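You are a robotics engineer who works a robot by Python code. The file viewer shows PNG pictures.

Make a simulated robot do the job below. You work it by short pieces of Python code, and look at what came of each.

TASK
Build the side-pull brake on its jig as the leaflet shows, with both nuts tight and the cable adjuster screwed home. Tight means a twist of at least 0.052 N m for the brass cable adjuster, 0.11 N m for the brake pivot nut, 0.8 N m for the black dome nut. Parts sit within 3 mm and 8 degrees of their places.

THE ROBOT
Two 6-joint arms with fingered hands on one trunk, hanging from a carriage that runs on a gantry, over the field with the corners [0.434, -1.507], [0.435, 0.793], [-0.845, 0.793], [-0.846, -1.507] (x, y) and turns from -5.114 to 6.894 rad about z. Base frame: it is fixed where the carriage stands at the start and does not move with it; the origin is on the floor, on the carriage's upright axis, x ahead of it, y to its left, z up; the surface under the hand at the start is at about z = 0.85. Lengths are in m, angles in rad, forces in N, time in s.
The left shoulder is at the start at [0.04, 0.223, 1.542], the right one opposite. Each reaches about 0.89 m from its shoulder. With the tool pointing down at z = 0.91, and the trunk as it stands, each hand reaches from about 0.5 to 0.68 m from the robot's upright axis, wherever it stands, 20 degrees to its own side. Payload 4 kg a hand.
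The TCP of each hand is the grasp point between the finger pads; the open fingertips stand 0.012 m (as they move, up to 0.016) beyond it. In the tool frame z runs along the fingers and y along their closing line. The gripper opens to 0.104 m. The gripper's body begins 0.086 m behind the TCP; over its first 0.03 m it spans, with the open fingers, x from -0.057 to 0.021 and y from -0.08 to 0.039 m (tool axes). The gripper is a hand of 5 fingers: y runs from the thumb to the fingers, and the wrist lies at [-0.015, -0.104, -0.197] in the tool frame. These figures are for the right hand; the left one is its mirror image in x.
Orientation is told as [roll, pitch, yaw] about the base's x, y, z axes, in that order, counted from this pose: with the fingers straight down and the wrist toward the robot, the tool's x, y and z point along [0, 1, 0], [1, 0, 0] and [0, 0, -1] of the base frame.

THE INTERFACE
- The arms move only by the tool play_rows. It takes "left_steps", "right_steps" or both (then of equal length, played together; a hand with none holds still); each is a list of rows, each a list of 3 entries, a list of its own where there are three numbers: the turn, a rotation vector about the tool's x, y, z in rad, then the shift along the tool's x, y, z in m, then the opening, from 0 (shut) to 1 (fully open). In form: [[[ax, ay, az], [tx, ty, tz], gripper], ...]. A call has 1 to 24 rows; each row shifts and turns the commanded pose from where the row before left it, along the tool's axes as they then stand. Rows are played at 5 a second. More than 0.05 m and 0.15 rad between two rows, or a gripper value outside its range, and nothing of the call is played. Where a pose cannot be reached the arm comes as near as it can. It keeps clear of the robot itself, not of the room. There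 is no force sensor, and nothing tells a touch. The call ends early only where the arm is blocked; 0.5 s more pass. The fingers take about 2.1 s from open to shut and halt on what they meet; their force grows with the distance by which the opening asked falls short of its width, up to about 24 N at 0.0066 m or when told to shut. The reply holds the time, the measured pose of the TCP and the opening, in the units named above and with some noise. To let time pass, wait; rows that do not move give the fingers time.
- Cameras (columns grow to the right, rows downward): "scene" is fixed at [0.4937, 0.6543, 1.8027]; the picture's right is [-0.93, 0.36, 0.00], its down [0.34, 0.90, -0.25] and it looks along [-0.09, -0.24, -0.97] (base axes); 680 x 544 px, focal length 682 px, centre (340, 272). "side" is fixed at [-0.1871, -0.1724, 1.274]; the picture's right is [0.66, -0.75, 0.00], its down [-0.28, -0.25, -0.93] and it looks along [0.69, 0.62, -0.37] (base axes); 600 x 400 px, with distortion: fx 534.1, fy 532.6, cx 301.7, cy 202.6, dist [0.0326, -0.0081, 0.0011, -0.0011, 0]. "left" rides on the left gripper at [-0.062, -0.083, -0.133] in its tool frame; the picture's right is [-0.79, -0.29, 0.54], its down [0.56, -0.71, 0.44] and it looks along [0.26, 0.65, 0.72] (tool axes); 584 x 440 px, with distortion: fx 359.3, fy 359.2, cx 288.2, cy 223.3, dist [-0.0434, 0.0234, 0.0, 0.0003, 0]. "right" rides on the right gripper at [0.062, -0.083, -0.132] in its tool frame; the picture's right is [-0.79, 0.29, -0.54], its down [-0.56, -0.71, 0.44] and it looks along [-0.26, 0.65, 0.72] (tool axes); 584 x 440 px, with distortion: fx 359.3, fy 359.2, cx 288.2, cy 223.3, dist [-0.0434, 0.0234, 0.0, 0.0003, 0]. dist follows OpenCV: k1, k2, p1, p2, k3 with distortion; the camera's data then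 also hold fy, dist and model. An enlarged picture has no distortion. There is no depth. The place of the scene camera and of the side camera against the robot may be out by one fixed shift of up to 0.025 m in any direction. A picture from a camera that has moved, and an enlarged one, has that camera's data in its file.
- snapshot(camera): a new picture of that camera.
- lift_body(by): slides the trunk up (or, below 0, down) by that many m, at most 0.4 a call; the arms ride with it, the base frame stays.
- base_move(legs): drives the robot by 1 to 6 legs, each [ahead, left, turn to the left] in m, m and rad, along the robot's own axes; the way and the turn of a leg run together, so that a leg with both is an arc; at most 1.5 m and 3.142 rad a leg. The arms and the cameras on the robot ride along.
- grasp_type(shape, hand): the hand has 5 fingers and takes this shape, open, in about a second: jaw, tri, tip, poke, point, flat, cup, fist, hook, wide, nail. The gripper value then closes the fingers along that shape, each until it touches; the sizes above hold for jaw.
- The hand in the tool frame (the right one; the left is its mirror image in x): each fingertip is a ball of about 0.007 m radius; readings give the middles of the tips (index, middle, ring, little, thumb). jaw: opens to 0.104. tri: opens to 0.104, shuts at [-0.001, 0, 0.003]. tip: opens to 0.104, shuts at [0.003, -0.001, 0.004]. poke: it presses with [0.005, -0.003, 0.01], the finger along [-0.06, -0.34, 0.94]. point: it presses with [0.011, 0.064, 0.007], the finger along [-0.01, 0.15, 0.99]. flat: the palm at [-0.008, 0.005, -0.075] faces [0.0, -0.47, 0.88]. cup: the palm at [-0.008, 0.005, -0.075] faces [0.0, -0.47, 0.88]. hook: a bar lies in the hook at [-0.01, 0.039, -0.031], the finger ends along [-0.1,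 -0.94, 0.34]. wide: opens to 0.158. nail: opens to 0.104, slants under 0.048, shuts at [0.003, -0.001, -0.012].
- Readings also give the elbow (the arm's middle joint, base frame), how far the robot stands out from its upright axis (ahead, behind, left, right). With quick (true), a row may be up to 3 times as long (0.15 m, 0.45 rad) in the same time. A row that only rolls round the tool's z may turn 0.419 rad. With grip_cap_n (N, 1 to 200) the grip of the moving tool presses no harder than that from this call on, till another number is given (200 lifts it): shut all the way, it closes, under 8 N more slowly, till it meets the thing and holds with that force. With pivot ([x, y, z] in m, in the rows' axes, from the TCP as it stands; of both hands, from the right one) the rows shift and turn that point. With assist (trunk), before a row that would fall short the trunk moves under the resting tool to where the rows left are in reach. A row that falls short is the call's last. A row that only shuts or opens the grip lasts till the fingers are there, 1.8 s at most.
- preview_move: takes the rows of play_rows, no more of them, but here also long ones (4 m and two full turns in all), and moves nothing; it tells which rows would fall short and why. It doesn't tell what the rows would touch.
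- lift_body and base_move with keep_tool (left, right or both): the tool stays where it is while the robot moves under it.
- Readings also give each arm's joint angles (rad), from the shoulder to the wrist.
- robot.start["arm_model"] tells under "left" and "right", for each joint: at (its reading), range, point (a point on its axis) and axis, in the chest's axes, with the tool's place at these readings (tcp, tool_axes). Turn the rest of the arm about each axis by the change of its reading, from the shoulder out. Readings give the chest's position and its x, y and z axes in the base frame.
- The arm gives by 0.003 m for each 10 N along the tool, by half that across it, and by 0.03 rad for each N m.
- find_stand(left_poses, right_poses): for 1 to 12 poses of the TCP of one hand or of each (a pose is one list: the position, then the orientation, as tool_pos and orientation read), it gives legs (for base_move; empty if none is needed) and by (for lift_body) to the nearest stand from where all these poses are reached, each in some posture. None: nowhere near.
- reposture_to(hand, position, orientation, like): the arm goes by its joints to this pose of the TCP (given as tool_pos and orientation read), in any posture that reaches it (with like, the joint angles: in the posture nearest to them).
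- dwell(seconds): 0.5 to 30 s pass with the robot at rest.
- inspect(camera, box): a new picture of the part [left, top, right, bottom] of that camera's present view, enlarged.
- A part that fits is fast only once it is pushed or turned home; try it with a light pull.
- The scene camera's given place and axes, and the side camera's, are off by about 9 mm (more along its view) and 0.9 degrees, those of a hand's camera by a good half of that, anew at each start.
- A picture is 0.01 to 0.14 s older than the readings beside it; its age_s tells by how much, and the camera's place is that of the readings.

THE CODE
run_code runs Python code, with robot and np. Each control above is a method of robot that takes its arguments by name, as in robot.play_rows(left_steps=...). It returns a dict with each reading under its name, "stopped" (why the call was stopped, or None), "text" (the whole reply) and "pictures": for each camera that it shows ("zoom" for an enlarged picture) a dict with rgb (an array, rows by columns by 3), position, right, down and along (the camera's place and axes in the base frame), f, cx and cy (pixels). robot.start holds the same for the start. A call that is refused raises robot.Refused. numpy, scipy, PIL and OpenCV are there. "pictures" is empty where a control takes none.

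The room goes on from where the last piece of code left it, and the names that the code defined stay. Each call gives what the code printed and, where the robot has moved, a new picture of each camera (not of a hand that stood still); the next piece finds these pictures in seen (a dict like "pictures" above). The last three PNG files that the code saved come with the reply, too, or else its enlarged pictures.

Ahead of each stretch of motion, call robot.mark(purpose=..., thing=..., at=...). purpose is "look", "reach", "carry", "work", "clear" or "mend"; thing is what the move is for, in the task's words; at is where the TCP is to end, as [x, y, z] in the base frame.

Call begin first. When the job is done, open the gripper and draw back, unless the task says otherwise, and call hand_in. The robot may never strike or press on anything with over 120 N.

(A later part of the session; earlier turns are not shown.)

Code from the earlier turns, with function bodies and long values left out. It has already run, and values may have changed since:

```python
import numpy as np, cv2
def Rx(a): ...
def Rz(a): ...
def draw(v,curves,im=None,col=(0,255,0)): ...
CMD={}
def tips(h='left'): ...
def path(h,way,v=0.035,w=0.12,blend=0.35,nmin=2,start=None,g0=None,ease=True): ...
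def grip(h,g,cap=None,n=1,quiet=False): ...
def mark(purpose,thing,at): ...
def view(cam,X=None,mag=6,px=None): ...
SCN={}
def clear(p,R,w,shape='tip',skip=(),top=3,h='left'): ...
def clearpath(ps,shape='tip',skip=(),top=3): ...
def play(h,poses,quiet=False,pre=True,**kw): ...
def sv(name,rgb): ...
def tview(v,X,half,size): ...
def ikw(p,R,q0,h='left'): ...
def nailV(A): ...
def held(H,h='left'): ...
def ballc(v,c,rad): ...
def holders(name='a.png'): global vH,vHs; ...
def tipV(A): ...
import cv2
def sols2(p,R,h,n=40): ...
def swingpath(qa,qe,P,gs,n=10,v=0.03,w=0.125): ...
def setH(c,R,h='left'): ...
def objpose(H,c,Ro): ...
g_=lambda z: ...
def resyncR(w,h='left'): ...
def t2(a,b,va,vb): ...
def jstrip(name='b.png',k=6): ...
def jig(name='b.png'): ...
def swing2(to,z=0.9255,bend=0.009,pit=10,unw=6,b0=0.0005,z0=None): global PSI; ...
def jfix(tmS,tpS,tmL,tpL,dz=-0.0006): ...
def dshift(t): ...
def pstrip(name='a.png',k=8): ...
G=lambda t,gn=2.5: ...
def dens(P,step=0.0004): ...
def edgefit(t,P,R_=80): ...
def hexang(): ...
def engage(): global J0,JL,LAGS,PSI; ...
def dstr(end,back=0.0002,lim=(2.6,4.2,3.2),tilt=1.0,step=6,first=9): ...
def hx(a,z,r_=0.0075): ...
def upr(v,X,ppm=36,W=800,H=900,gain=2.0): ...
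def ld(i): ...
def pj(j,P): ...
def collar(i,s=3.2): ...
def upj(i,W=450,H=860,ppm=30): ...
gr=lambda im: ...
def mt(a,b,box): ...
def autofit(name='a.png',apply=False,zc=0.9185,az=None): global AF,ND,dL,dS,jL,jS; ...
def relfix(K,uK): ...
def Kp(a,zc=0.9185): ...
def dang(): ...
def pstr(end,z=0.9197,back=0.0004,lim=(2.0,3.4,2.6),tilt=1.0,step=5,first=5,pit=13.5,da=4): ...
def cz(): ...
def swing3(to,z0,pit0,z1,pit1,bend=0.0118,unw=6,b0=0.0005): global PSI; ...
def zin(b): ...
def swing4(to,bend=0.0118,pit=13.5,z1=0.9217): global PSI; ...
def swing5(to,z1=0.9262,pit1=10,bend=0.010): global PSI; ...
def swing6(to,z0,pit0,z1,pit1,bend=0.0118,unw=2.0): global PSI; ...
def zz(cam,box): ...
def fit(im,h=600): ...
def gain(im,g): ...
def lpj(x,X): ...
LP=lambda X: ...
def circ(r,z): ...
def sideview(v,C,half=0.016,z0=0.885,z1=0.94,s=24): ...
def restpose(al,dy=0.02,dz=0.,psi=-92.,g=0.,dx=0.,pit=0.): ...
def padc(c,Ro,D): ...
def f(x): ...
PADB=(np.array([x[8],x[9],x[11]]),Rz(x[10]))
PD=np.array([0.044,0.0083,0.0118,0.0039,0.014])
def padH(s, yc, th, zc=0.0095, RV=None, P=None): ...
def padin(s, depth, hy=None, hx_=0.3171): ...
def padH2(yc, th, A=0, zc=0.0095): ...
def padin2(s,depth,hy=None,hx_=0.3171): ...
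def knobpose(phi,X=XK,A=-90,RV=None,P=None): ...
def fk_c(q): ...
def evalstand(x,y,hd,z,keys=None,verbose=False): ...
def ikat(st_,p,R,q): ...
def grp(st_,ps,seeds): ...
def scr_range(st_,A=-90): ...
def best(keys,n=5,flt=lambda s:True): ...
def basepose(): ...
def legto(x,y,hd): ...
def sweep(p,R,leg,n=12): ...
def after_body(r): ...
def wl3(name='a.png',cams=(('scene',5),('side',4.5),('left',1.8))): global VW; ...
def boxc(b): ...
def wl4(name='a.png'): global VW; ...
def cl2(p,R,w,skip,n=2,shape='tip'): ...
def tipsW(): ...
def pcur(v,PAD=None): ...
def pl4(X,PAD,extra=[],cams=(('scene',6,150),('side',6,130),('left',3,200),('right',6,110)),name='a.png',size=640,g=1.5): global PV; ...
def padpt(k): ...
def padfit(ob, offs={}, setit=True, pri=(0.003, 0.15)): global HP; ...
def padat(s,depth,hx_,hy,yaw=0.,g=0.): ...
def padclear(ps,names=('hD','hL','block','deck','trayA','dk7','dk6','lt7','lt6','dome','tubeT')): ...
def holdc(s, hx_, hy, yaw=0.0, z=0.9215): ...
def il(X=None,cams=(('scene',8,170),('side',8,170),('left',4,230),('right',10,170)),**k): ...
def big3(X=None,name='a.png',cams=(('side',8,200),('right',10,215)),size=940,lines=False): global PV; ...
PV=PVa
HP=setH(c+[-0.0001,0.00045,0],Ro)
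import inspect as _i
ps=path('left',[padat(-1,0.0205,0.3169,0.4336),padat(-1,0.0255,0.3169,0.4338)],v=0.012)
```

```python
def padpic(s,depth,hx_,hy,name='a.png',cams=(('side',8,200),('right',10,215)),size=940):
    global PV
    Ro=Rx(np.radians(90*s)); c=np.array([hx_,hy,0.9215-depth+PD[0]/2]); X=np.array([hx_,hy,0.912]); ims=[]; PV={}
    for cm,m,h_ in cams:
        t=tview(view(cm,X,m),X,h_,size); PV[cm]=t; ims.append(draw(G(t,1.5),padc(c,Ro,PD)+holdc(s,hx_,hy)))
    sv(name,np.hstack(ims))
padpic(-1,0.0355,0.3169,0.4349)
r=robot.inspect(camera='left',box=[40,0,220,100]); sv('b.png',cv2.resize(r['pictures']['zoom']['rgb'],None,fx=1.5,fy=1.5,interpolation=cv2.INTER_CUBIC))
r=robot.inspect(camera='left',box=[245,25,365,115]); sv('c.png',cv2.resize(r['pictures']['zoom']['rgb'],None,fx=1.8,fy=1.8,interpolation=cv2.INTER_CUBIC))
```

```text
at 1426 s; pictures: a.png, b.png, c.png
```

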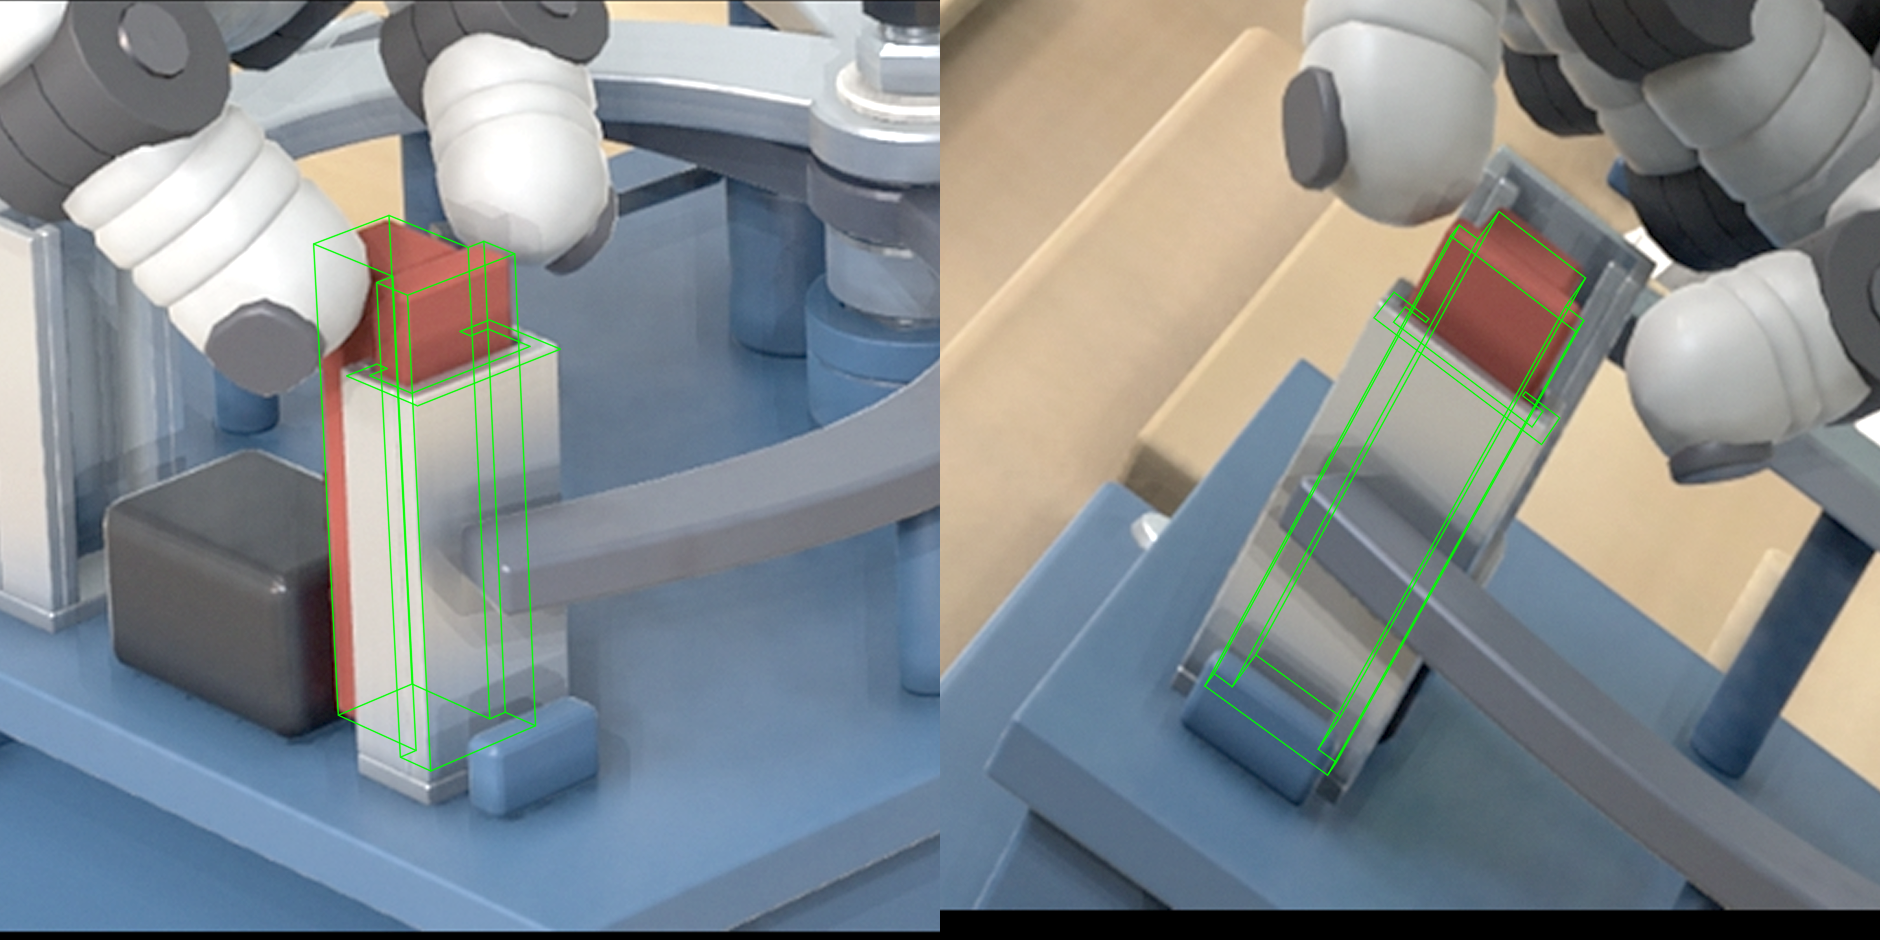

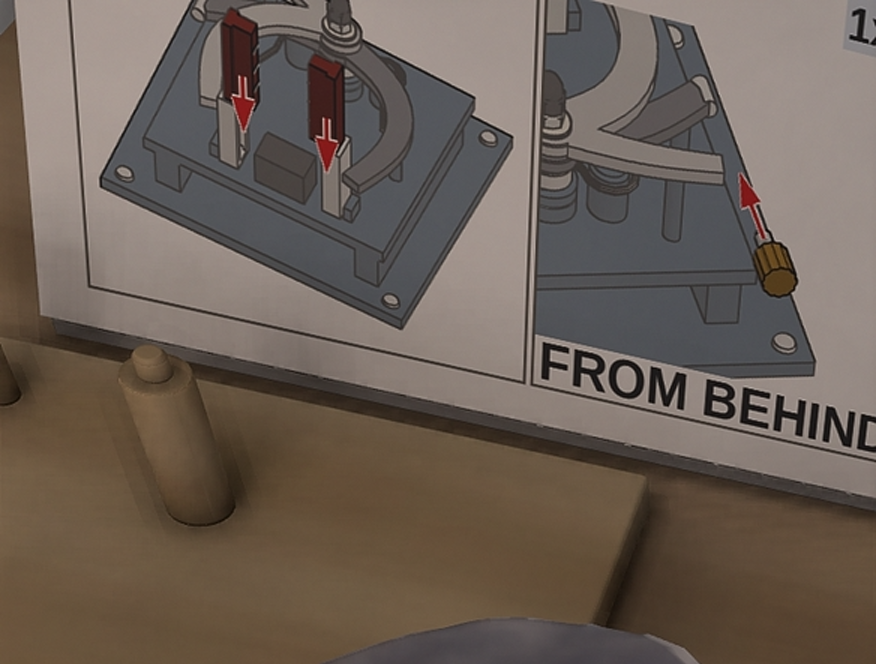

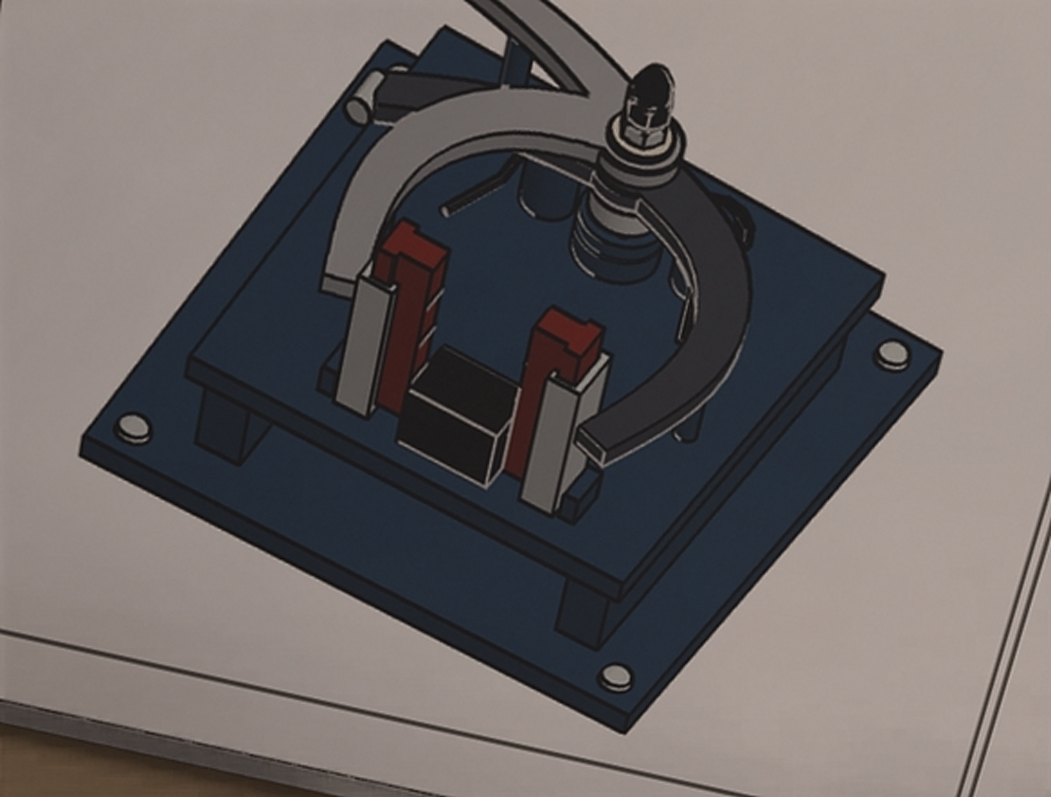

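```python
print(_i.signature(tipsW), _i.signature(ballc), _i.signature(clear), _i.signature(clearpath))
tw=tipsW('left'); print(tw)
print({k:v for k,v in SCN.items() if k in ('hD','hL','padF','padB','block')})
print(list(SCN))
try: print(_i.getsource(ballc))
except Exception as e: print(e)
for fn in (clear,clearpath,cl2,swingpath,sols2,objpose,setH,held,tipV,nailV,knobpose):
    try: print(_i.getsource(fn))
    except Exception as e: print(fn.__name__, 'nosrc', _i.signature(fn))
```

```text
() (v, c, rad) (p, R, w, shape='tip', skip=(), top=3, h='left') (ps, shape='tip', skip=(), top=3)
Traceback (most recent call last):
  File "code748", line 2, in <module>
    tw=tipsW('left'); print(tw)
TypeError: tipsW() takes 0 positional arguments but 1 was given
at 1426 s; pictures: none, as the robot has not moved
```

```python
tw=tipsW(); print(tw)
print({k:v for k,v in SCN.items() if k in ('hD','hL','padF','padB','block')})
print(list(SCN))
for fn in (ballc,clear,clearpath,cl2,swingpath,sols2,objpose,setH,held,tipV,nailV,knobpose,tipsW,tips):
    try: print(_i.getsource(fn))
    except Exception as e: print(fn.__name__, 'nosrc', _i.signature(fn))
```

```text
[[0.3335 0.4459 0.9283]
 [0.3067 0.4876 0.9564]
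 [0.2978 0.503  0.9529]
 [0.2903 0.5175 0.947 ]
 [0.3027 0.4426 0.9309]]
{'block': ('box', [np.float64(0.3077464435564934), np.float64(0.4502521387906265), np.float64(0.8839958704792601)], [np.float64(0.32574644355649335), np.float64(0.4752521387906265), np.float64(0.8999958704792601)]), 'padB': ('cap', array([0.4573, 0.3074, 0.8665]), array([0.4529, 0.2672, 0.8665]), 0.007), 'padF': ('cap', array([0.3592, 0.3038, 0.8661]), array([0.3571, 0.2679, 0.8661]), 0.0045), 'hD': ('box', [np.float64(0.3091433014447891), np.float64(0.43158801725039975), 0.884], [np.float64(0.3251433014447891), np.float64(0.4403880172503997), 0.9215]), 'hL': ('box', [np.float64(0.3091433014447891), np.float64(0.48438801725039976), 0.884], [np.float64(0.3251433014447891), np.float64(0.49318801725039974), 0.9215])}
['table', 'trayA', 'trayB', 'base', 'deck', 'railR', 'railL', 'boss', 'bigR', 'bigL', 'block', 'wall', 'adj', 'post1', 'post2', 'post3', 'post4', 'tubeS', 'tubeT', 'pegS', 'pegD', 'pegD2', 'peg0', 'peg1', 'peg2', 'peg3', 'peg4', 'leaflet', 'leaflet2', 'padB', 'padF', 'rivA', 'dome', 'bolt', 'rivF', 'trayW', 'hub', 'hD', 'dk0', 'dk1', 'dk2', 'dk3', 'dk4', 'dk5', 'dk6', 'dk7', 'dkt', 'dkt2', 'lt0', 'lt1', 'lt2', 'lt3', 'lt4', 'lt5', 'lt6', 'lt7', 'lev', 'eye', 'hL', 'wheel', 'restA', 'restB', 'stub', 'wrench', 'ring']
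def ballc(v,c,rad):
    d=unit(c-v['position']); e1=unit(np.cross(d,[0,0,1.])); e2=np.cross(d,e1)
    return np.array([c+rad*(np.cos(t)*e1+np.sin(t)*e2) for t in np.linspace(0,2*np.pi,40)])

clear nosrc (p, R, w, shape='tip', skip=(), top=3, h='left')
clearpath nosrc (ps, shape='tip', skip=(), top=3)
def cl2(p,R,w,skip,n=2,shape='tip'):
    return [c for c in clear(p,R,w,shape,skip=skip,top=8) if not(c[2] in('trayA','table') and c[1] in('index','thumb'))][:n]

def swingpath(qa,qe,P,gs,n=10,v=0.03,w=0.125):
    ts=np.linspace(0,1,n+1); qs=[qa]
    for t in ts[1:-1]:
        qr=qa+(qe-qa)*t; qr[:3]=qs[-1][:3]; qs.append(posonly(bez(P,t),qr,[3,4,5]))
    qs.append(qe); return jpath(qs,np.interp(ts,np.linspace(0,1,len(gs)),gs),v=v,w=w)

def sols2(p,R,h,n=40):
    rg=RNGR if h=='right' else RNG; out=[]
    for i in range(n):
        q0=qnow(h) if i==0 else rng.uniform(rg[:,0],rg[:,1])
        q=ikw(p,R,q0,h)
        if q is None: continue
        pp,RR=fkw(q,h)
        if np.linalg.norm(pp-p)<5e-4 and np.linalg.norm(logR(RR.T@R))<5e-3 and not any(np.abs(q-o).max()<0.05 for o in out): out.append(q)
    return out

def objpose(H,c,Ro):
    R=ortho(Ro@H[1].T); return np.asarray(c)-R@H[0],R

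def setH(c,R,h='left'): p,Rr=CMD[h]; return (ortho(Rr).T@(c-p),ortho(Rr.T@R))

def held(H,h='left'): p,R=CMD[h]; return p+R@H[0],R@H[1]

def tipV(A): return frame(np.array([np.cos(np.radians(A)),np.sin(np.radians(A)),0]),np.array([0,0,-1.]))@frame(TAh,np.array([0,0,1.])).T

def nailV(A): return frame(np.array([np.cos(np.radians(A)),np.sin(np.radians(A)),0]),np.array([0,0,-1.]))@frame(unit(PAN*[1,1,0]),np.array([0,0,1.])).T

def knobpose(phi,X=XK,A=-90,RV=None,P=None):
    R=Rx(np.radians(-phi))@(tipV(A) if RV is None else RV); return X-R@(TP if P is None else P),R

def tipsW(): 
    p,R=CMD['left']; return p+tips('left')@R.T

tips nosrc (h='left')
at 1426 s; pictures: none, as the robot has not moved
```

```python
SCN['padF']=('box',[0.311,0.4349,0.886],[0.3228,0.4489,0.930])
X=np.array([0.3169,0.4349,0.925]); ims=[]
for cm,m,h_ in (('side',8,200),('right',10,215)):
    t=tview(view(cm,X,m),X,h_,940); ims.append(draw(G(t,1.5),[ballc(t,tw[0],0.007),ballc(t,tw[4],0.007)]))
sv('a.png',np.hstack(ims))
p0,Rc=CMD['left']
tgt=np.array([0.3169,0.4405,0.9355]); d=tgt-tw[0]; print(d)
way=[(p0+[0,0,0.009],Rc,0.15),(p0+d+[0.006,0,0.006],Rc,0.15),(p0+d+[0,0,0.004],Rc,0.15),(p0+d,Rc,0.15)]
ps=path('left',way,v=0.014); print(len(ps)); print(clearpath(ps,'tip',skip=('padF',),top=4)); print(clearpath(ps[:-3],'tip',top=2))
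```

```text
[-0.0166 -0.0054  0.0072]
5
[(5.7, 'thumb', 'hD', 0), (6.3, 'index', 'hD', 4), (14.1, 'ring', 'lt6', 0), (14.6, 'ring', 'lt5', 0)]
[(0.2, 'thumb', 'padF', 0), (4.4, 'index', 'padF', 0)]
at 1426 s; pictures: a.png
```

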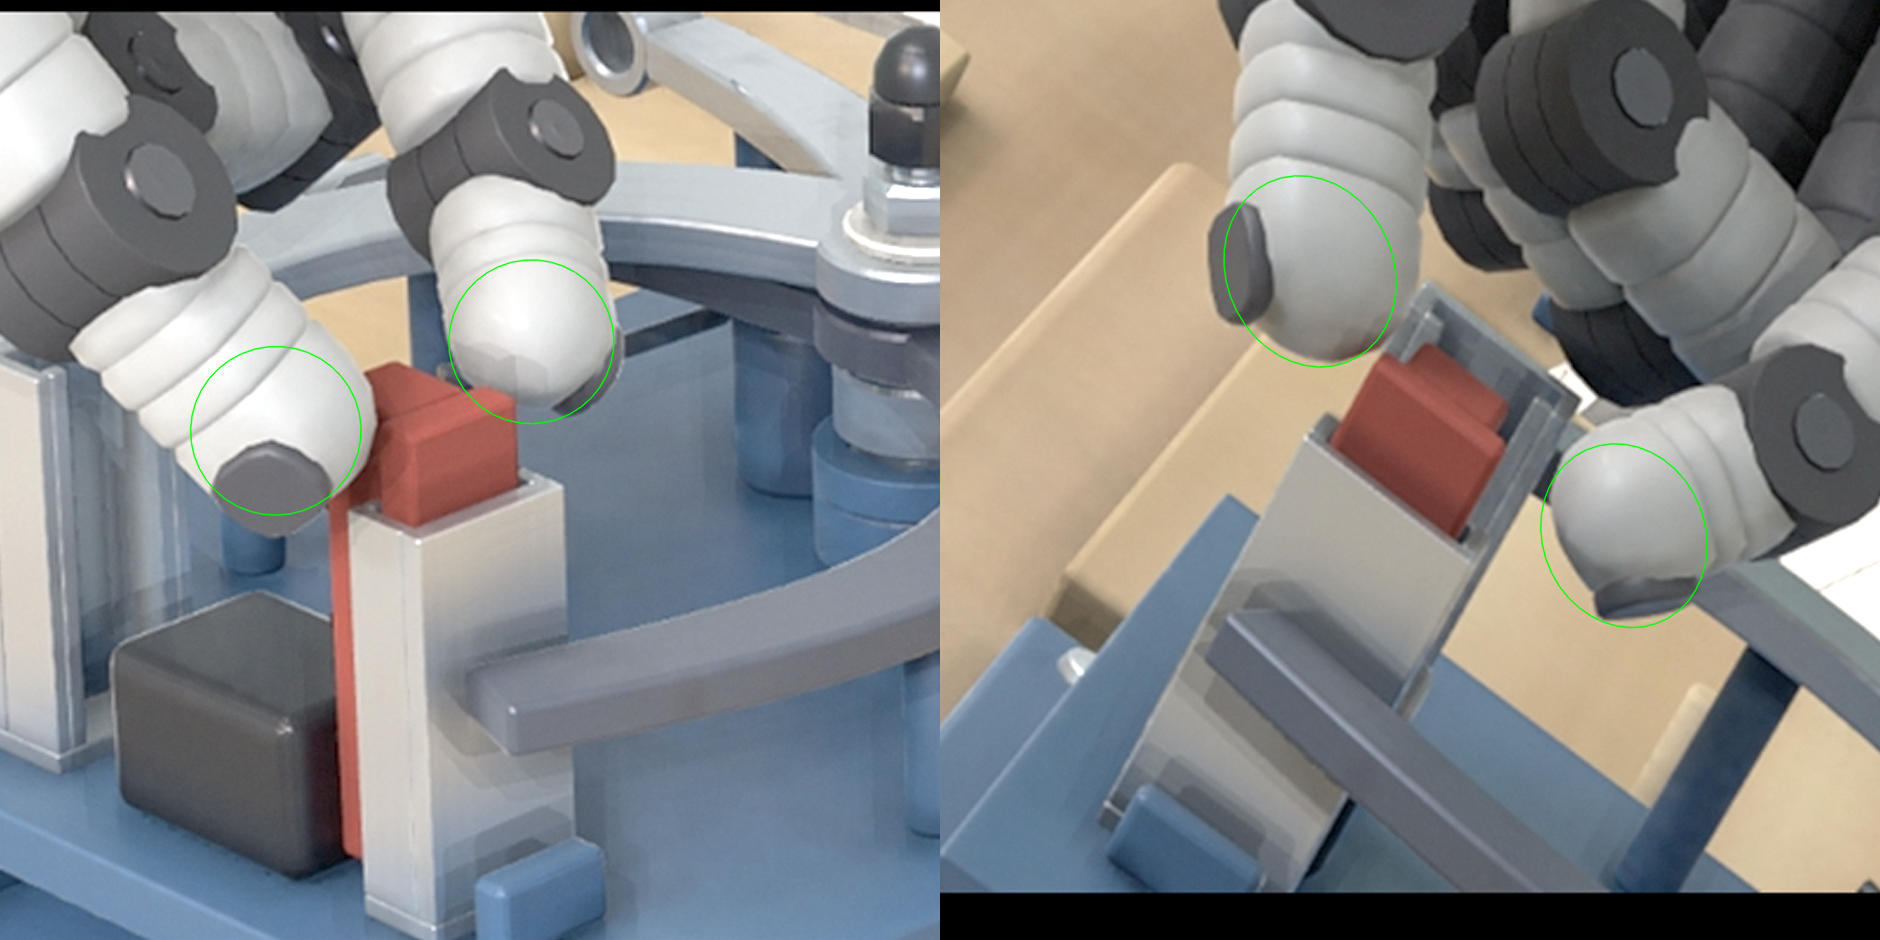

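```python
tgt=np.array([0.3169,0.4405,0.9338]); d=tgt-tw[0]
way=[(p0+[-0.001,0,0.010],Rc,0.15),(p0+d+[0.004,0,0.007],Rc,0.15),(p0+d+[0,0,0.004],Rc,0.15),(p0+d,Rc,0.15)]
ps=path('left',way,v=0.008); print(len(ps))
mark('work','brake pad',ps[-1][0])
r=play('left',ps)
padpic(-1,0.0355,0.3169,0.4349)
```

```text
7
left743 t 1427.3 cmd [0.3014 0.4434 0.935 ] rpy [-44.2  12.8  18. ] w 0.0148 | read-cmd [2.2 0.9 4.1] fk-cmd [ 0.4 -0.2  3.1] rot [ 4. -5. -1.]
at 1428 s; pictures: scene, left, side, a.png
```

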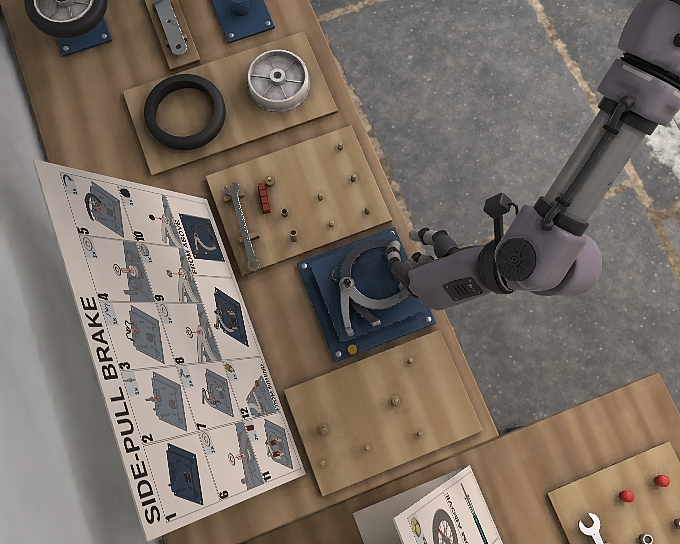

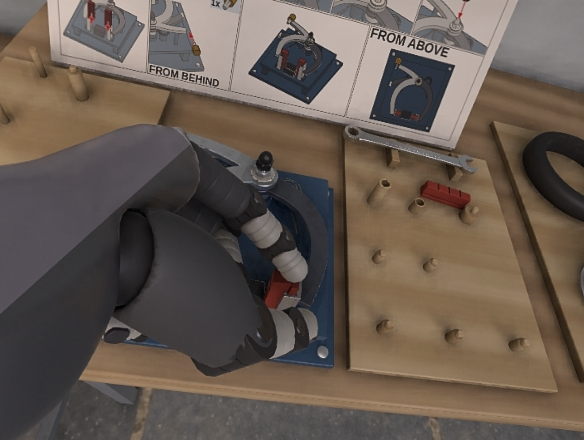

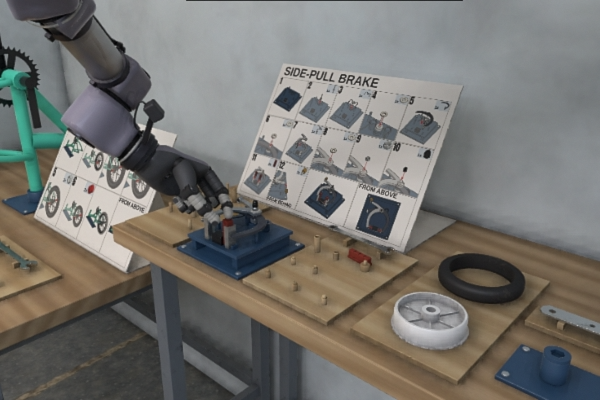

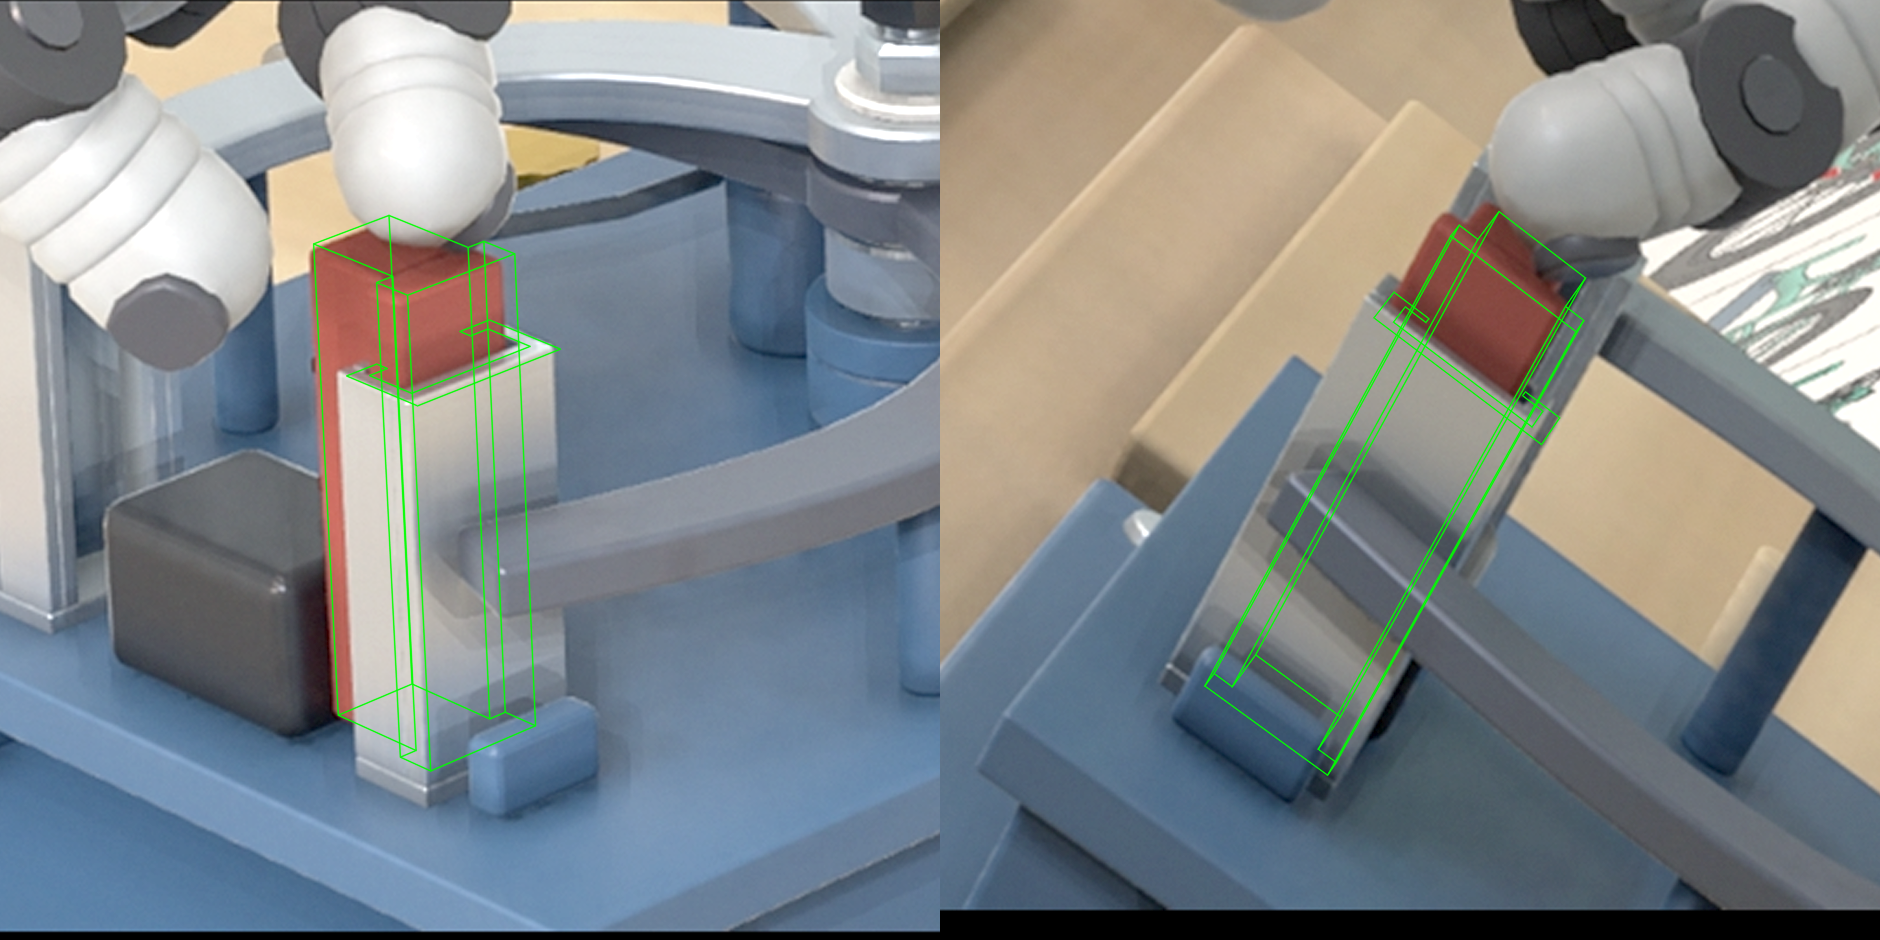

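```python
print(PADB)
RB=Rz(np.radians(-9.3)); cB=np.array([0.455,0.2856,0.8581])
for th in (25,30,35,40,45):
  for yc in (0.011,0.014):
    H=padH(1,yc,th,0.009,tipV(4)); pk=objpose(H,cB,RB)
    c,Ro=padin(1,0.025); pl=objpose(H,c,Ro)
    qk=ikw(pk[0],pk[1],np.array([-0.23,0.34,1.75,0.74,-0.94,0.19])); ql=ikw(pl[0],pl[1],np.array([-0.67,0.23,1.77,-1.41,-0.92,0.95]))
    print(th,yc,'pick',clear(pk[0],pk[1],0.016,'tip',skip=('padB','trayA'),top=3),clear(pk[0],pk[1],0.016,'tip',skip=[k for k in SCN if k!='trayA'],top=3))
    print('   place',clear(pl[0],pl[1],0.003,'tip',top=4),clear(pl[0],pl[1],0.015,'tip',top=2), None if qk is None else qk.round(2), None if ql is None else ql.round(2))
pl4(cB+[0,0,0.007],[],extra=padc(cB,RB,PD),name='a.png')
```

```text
(array([0.455 , 0.2856, 0.8581]), array([[ 0.9868,  0.1618,  0.    ],
       [-0.1618,  0.9868, -0.    ],
       [-0.    ,  0.    ,  1.    ]]))
25 0.011 pick [(1.3, 'index', 'wrench'), (6.5, 'thumb', 'tubeS'), (6.7, 'index', 'table')] [(-1.3, 'index', 'trayA'), (0.5, 'thumb', 'trayA'), (27.6, 'ring', 'trayA')]
   place [(0.3, 'thumb', 'hL'), (0.9, 'index', 'hL'), (5.6, 'thumb', 'padF'), (10.9, 'thumb', 'lt7')] [(1.4, 'thumb', 'hL'), (5.1, 'index', 'hL')] [-0.08  0.54  1.29  1.02 -0.76 -0.06] [-0.44  0.46  1.11 -1.58 -0.9   1.54]
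25 0.014 pick [(1.1, 'index', 'wrench'), (3.9, 'thumb', 'tubeS'), (6.7, 'index', 'table')] [(-1.3, 'index', 'trayA'), (0.5, 'thumb', 'trayA'), (27.6, 'ring', 'trayA')]
   place [(3.2, 'thumb', 'hL'), (3.7, 'index', 'hL'), (7.4, 'thumb', 'padF'), (13.2, 'thumb', 'lt7')] [(3.5, 'thumb', 'hL'), (7.5, 'index', 'hL')] [-0.07  0.54  1.28  1.03 -0.76 -0.07] [-0.44  0.46  1.13 -1.57 -0.9   1.53]
30 0.011 pick [(0.7, 'index', 'wrench'), (5.5, 'thumb', 'tubeS'), (6.5, 'index', 'table')] [(-1.5, 'index', 'trayA'), (0.6, 'thumb', 'trayA'), (22.3, 'ring', 'trayA')]
   place [(0.3, 'thumb', 'hL'), (0.8, 'index', 'hL'), (7.3, 'thumb', 'padF'), (10.9, 'thumb', 'lt7')] [(1.5, 'thumb', 'hL'), (4.9, 'index', 'hL')] [-0.03  0.56  1.21  1.18 -0.81 -0.14] [-0.47  0.48  1.18 -1.47 -0.84  1.51]
30 0.014 pick [(0.5, 'index', 'wrench'), (3.4, 'thumb', 'tubeS'), (6.5, 'index', 'table')] [(-1.5, 'index', 'trayA'), (0.6, 'thumb', 'trayA'), (22.3, 'ring', 'trayA')]
   place [(3.2, 'thumb', 'hL'), (3.6, 'index', 'hL'), (9.2, 'thumb', 'padF'), (13.2, 'thumb', 'lt7')] [(3.7, 'thumb', 'hL'), (7.3, 'index', 'hL')] [-0.03  0.57  1.2   1.19 -0.81 -0.15] [-0.48  0.49  1.2  -1.46 -0.84  1.5 ]
35 0.011 pick [(-0.4, 'index', 'wrench'), (3.3, 'middle', 'wrench'), (4.5, 'thumb', 'tubeS')] [(-1.6, 'index', 'trayA'), (0.8, 'thumb', 'trayA'), (16.8, 'ring', 'trayA')]
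   place [(0.3, 'thumb', 'hL'), (0.7, 'index', 'hL'), (9.1, 'thumb', 'padF'), (10.9, 'thumb', 'lt7')] [(1.6, 'thumb', 'hL'), (4.8, 'index', 'hL')] [ 0.02  0.58  1.11  1.32 -0.86 -0.23] [-0.51  0.51  1.24 -1.36 -0.78  1.48]
35 0.014 pick [(-0.6, 'index', 'wrench'), (2.5, 'thumb', 'tubeS'), (3.2, 'middle', 'wrench')] [(-1.6, 'index', 'trayA'), (0.8, 'thumb', 'trayA'), (16.8, 'ring', 'trayA')]
   place [(3.2, 'thumb', 'hL'), (3.5, 'index', 'hL'), (10.9, 'thumb', 'padF'), (13.1, 'thumb', 'lt7')] [(3.8, 'thumb', 'hL'), (7.2, 'index', 'hL')] [ 0.03  0.58  1.1   1.33 -0.87 -0.25] [-0.51  0.52  1.26 -1.35 -0.79  1.47]
40 0.011 pick [(-1.5, 'index', 'wrench'), (-0.4, 'middle', 'wrench'), (2.2, 'ring', 'wrench')] [(-1.7, 'index', 'trayA'), (0.9, 'thumb', 'trayA'), (10.1, 'little', 'trayA')]
   place [(0.3, 'thumb', 'hL'), (0.7, 'index', 'hL'), (10.8, 'thumb', 'lt7'), (10.8, 'thumb', 'padF')] [(1.8, 'thumb', 'hL'), (4.6, 'index', 'hL')] [ 0.09  0.59  0.97  1.44 -0.93 -0.33] [-0.54  0.54  1.3  -1.25 -0.74  1.45]
40 0.014 pick [(-1.7, 'index', 'wrench'), (-0.5, 'middle', 'wrench'), (1.6, 'thumb', 'tubeS')] [(-1.7, 'index', 'trayA'), (0.9, 'thumb', 'trayA'), (10.1, 'little', 'trayA')]
   place [(3.1, 'thumb', 'hL'), (3.5, 'index', 'hL'), (12.3, 'thumb', 'padF'), (13.1, 'thumb', 'lt7')] [(3.9, 'thumb', 'hL'), (7.0, 'index', 'hL')] [ 0.1   0.59  0.96  1.44 -0.94 -0.34] [-0.54  0.55  1.31 -1.24 -0.74  1.44]
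45 0.011 pick [(-3.9, 'middle', 'wrench'), (-2.6, 'index', 'wrench'), (0.1, 'middle', 'restB')] [(-1.8, 'index', 'trayA'), (1.0, 'thumb', 'trayA'), (2.9, 'little', 'trayA')]
   place [(0.3, 'thumb', 'hL'), (0.6, 'index', 'hL'), (10.8, 'thumb', 'lt7'), (12.2, 'thumb', 'padF')] [(1.9, 'thumb', 'hL'), (4.5, 'index', 'hL')] [ 0.19  0.58  0.78  1.53 -1.02 -0.45] [-0.56  0.58  1.34 -1.13 -0.69  1.43]
45 0.014 pick [(-4.1, 'middle', 'wrench'), (-2.8, 'index', 'wrench'), (-0.1, 'ring', 'wrench')] [(-1.8, 'index', 'trayA'), (1.0, 'thumb', 'trayA'), (2.9, 'little', 'trayA')]
   place [(3.1, 'thumb', 'hL'), (3.4, 'index', 'hL'), (13.1, 'thumb', 'lt7'), (13.8, 'thumb', 'padF')] [(4.0, 'thumb', 'hL'), (6.9, 'index', 'hL')] [ 0.21  0.59  0.75  1.54 -1.03 -0.46] [-0.57  0.58  1.36 -1.12 -0.69  1.42]
scene padc() missing 2 required positional arguments: 'Ro' and 'D'
side padc() missing 2 required positional arguments: 'Ro' and 'D'
left padc() missing 2 required positional arguments: 'Ro' and 'D'
right padc() missing 2 required positional arguments: 'Ro' and 'D'
at 1428 s; pictures: a.png
```

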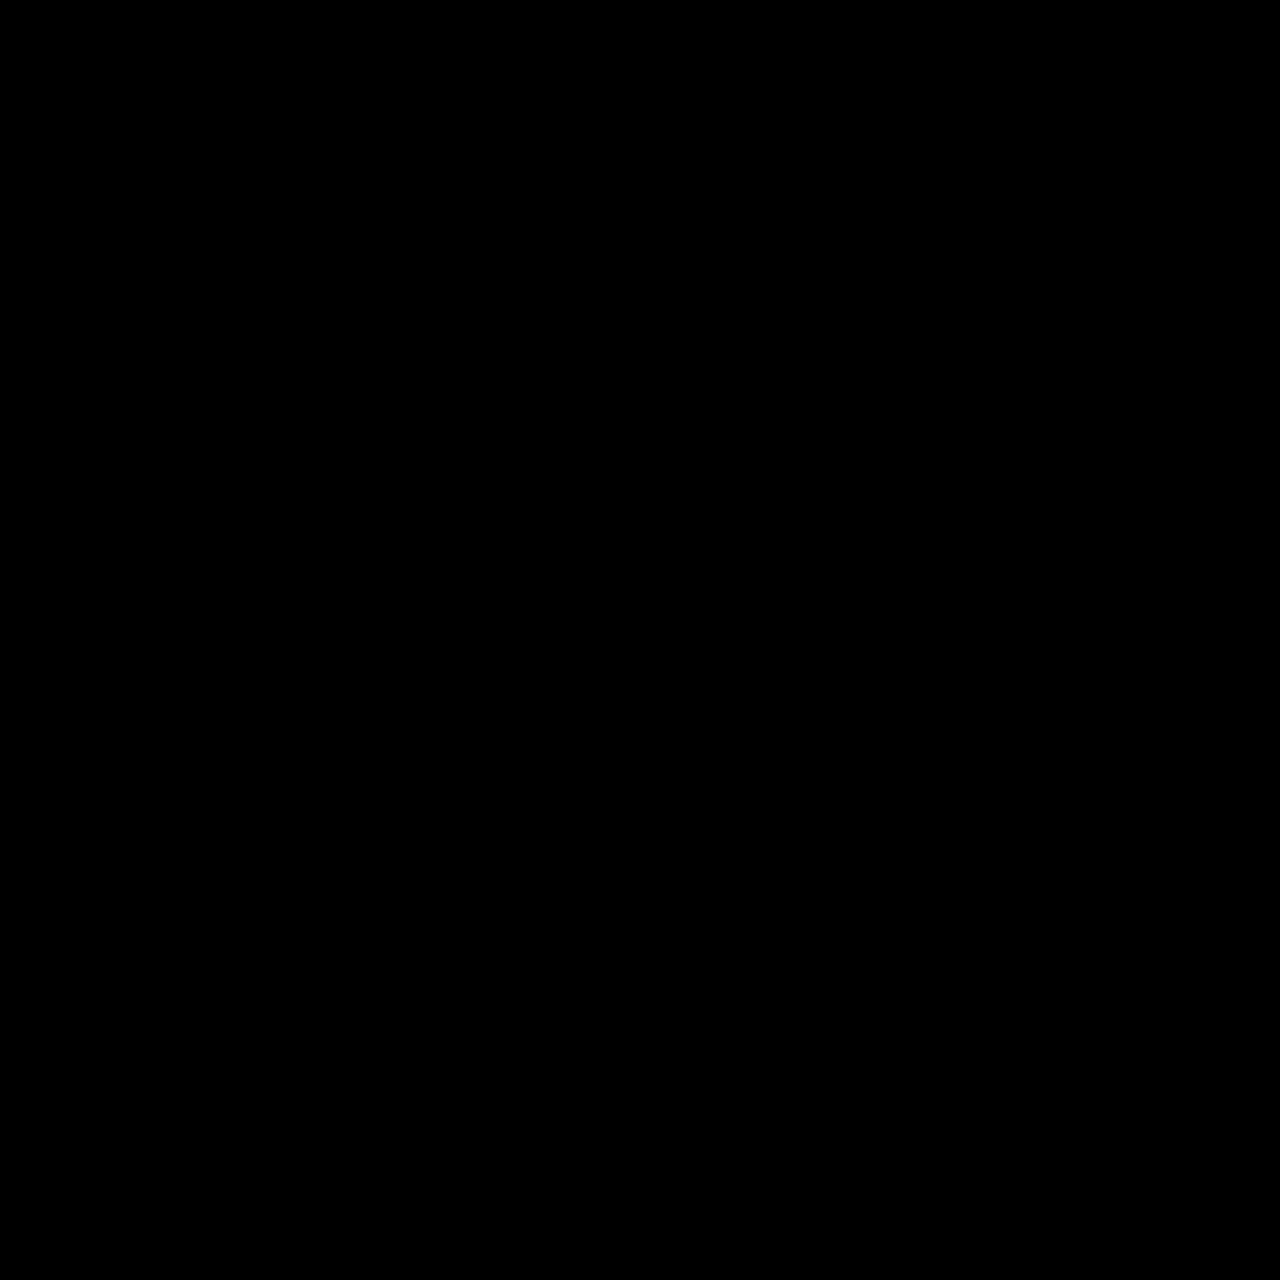

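```python
print(SCN['wrench'],SCN['tubeS'],SCN['restA'],SCN['restB'],SCN['pegS'])
pl4(cB+[0,0,0.007],(cB,RB,PD),name='a.png',cams=(('scene',6,200),('side',6,170),('left',4,240),('right',6,170)),size=750)
```

```text
('cap', array([0.4942, 0.2573, 0.872 ]), array([0.5034, 0.3787, 0.872 ]), 0.006) ('cyl', np.float64(0.4344574559339275), np.float64(0.3181682131138209), 0.0048, np.float64(0.8714945628152303)) ('box', [0.481, 0.266, 0.85], [0.51, 0.274, 0.8705]) ('box', [0.481, 0.333, 0.85], [0.51, 0.341, 0.8705]) ('cyl', np.float64(0.4374718839677251), np.float64(0.2632277623571602), 0.008, np.float64(0.874560327039634))
scene padc() takes 3 positional arguments but 4 were given
side padc() takes 3 positional arguments but 4 were given
left padc() takes 3 positional arguments but 4 were given
right padc() takes 3 positional arguments but 4 were given
at 1428 s; pictures: a.png
```

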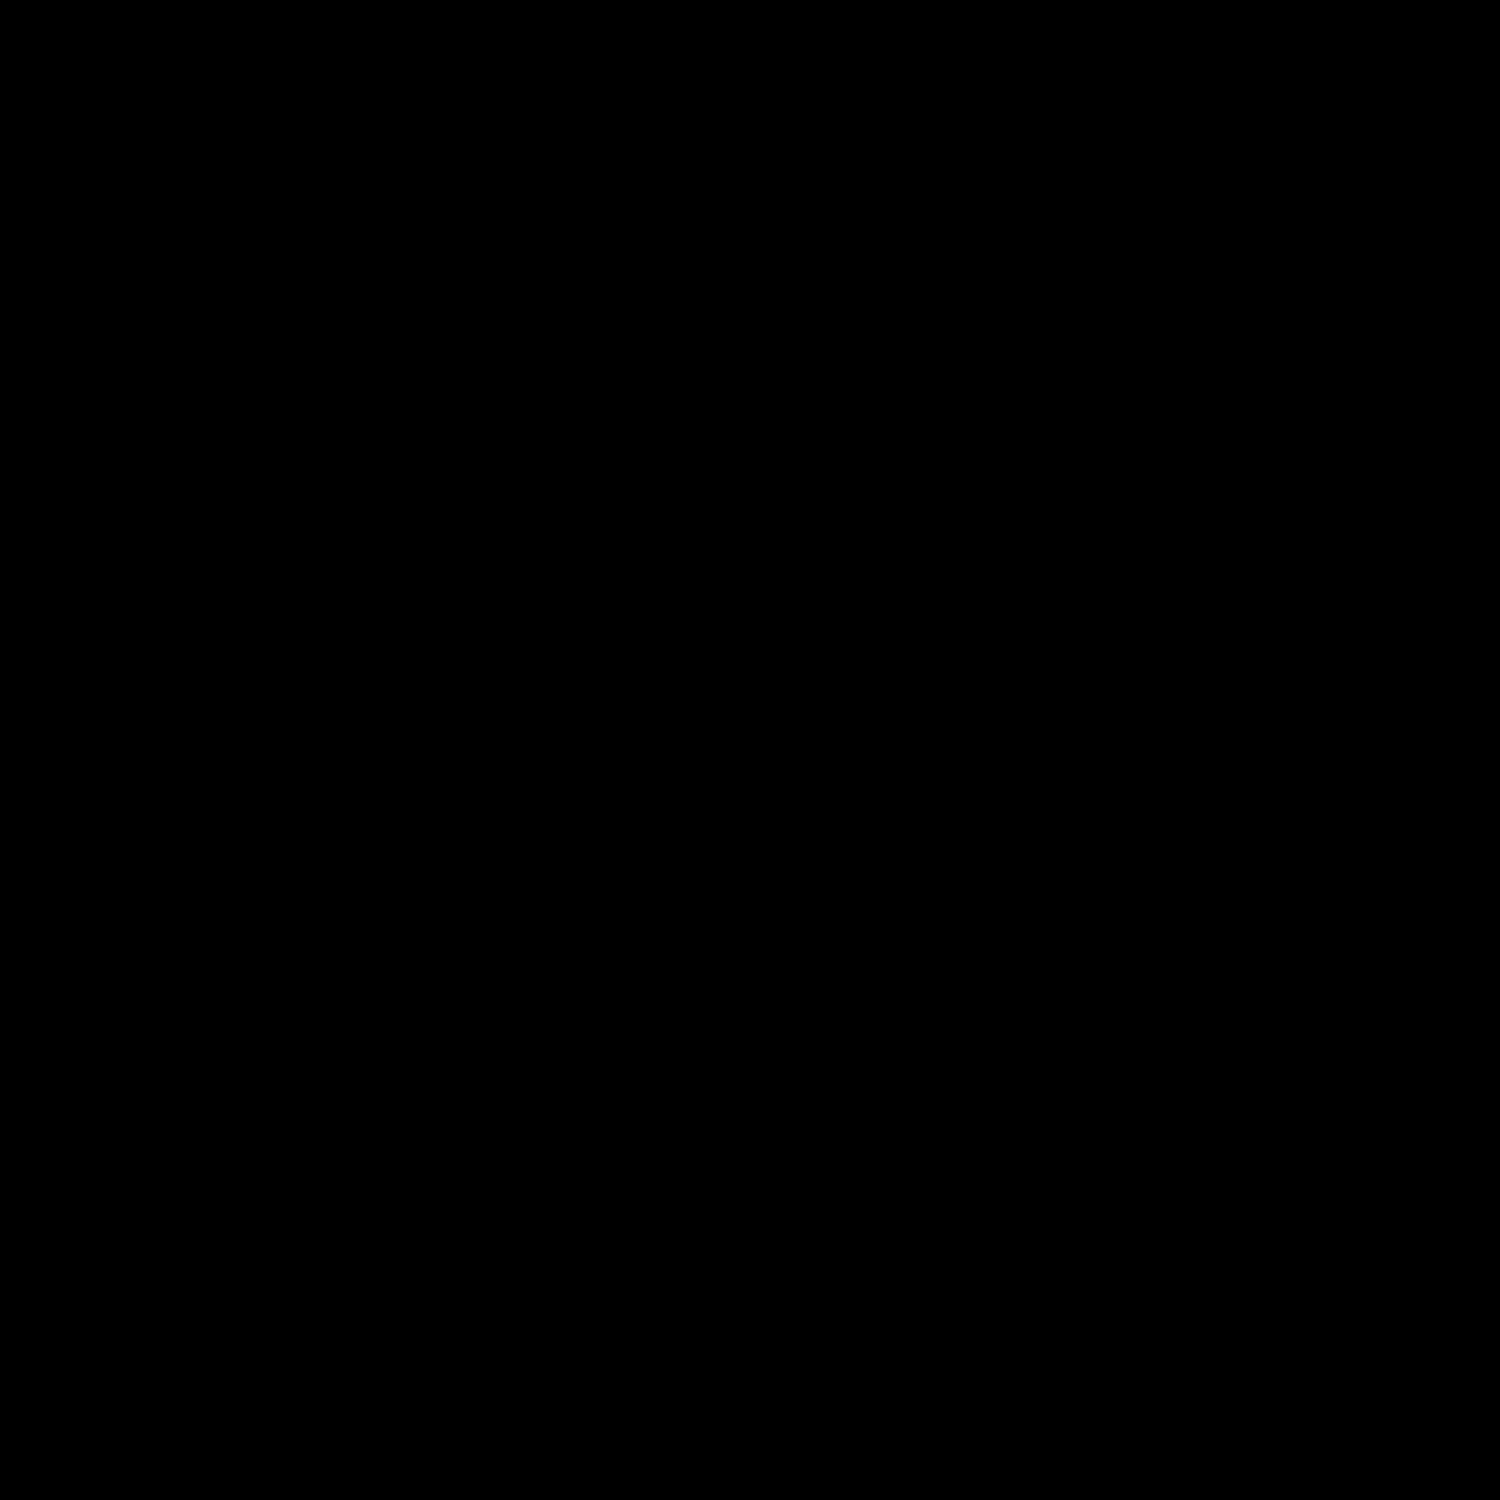

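```python
pl4(cB+[0,0,0.007],(cB,RB),name='a.png',cams=(('scene',6,200),('side',6,170),('left',4,240),('right',6,170)),size=700)
```

```text
at 1428 s; pictures: a.png
```

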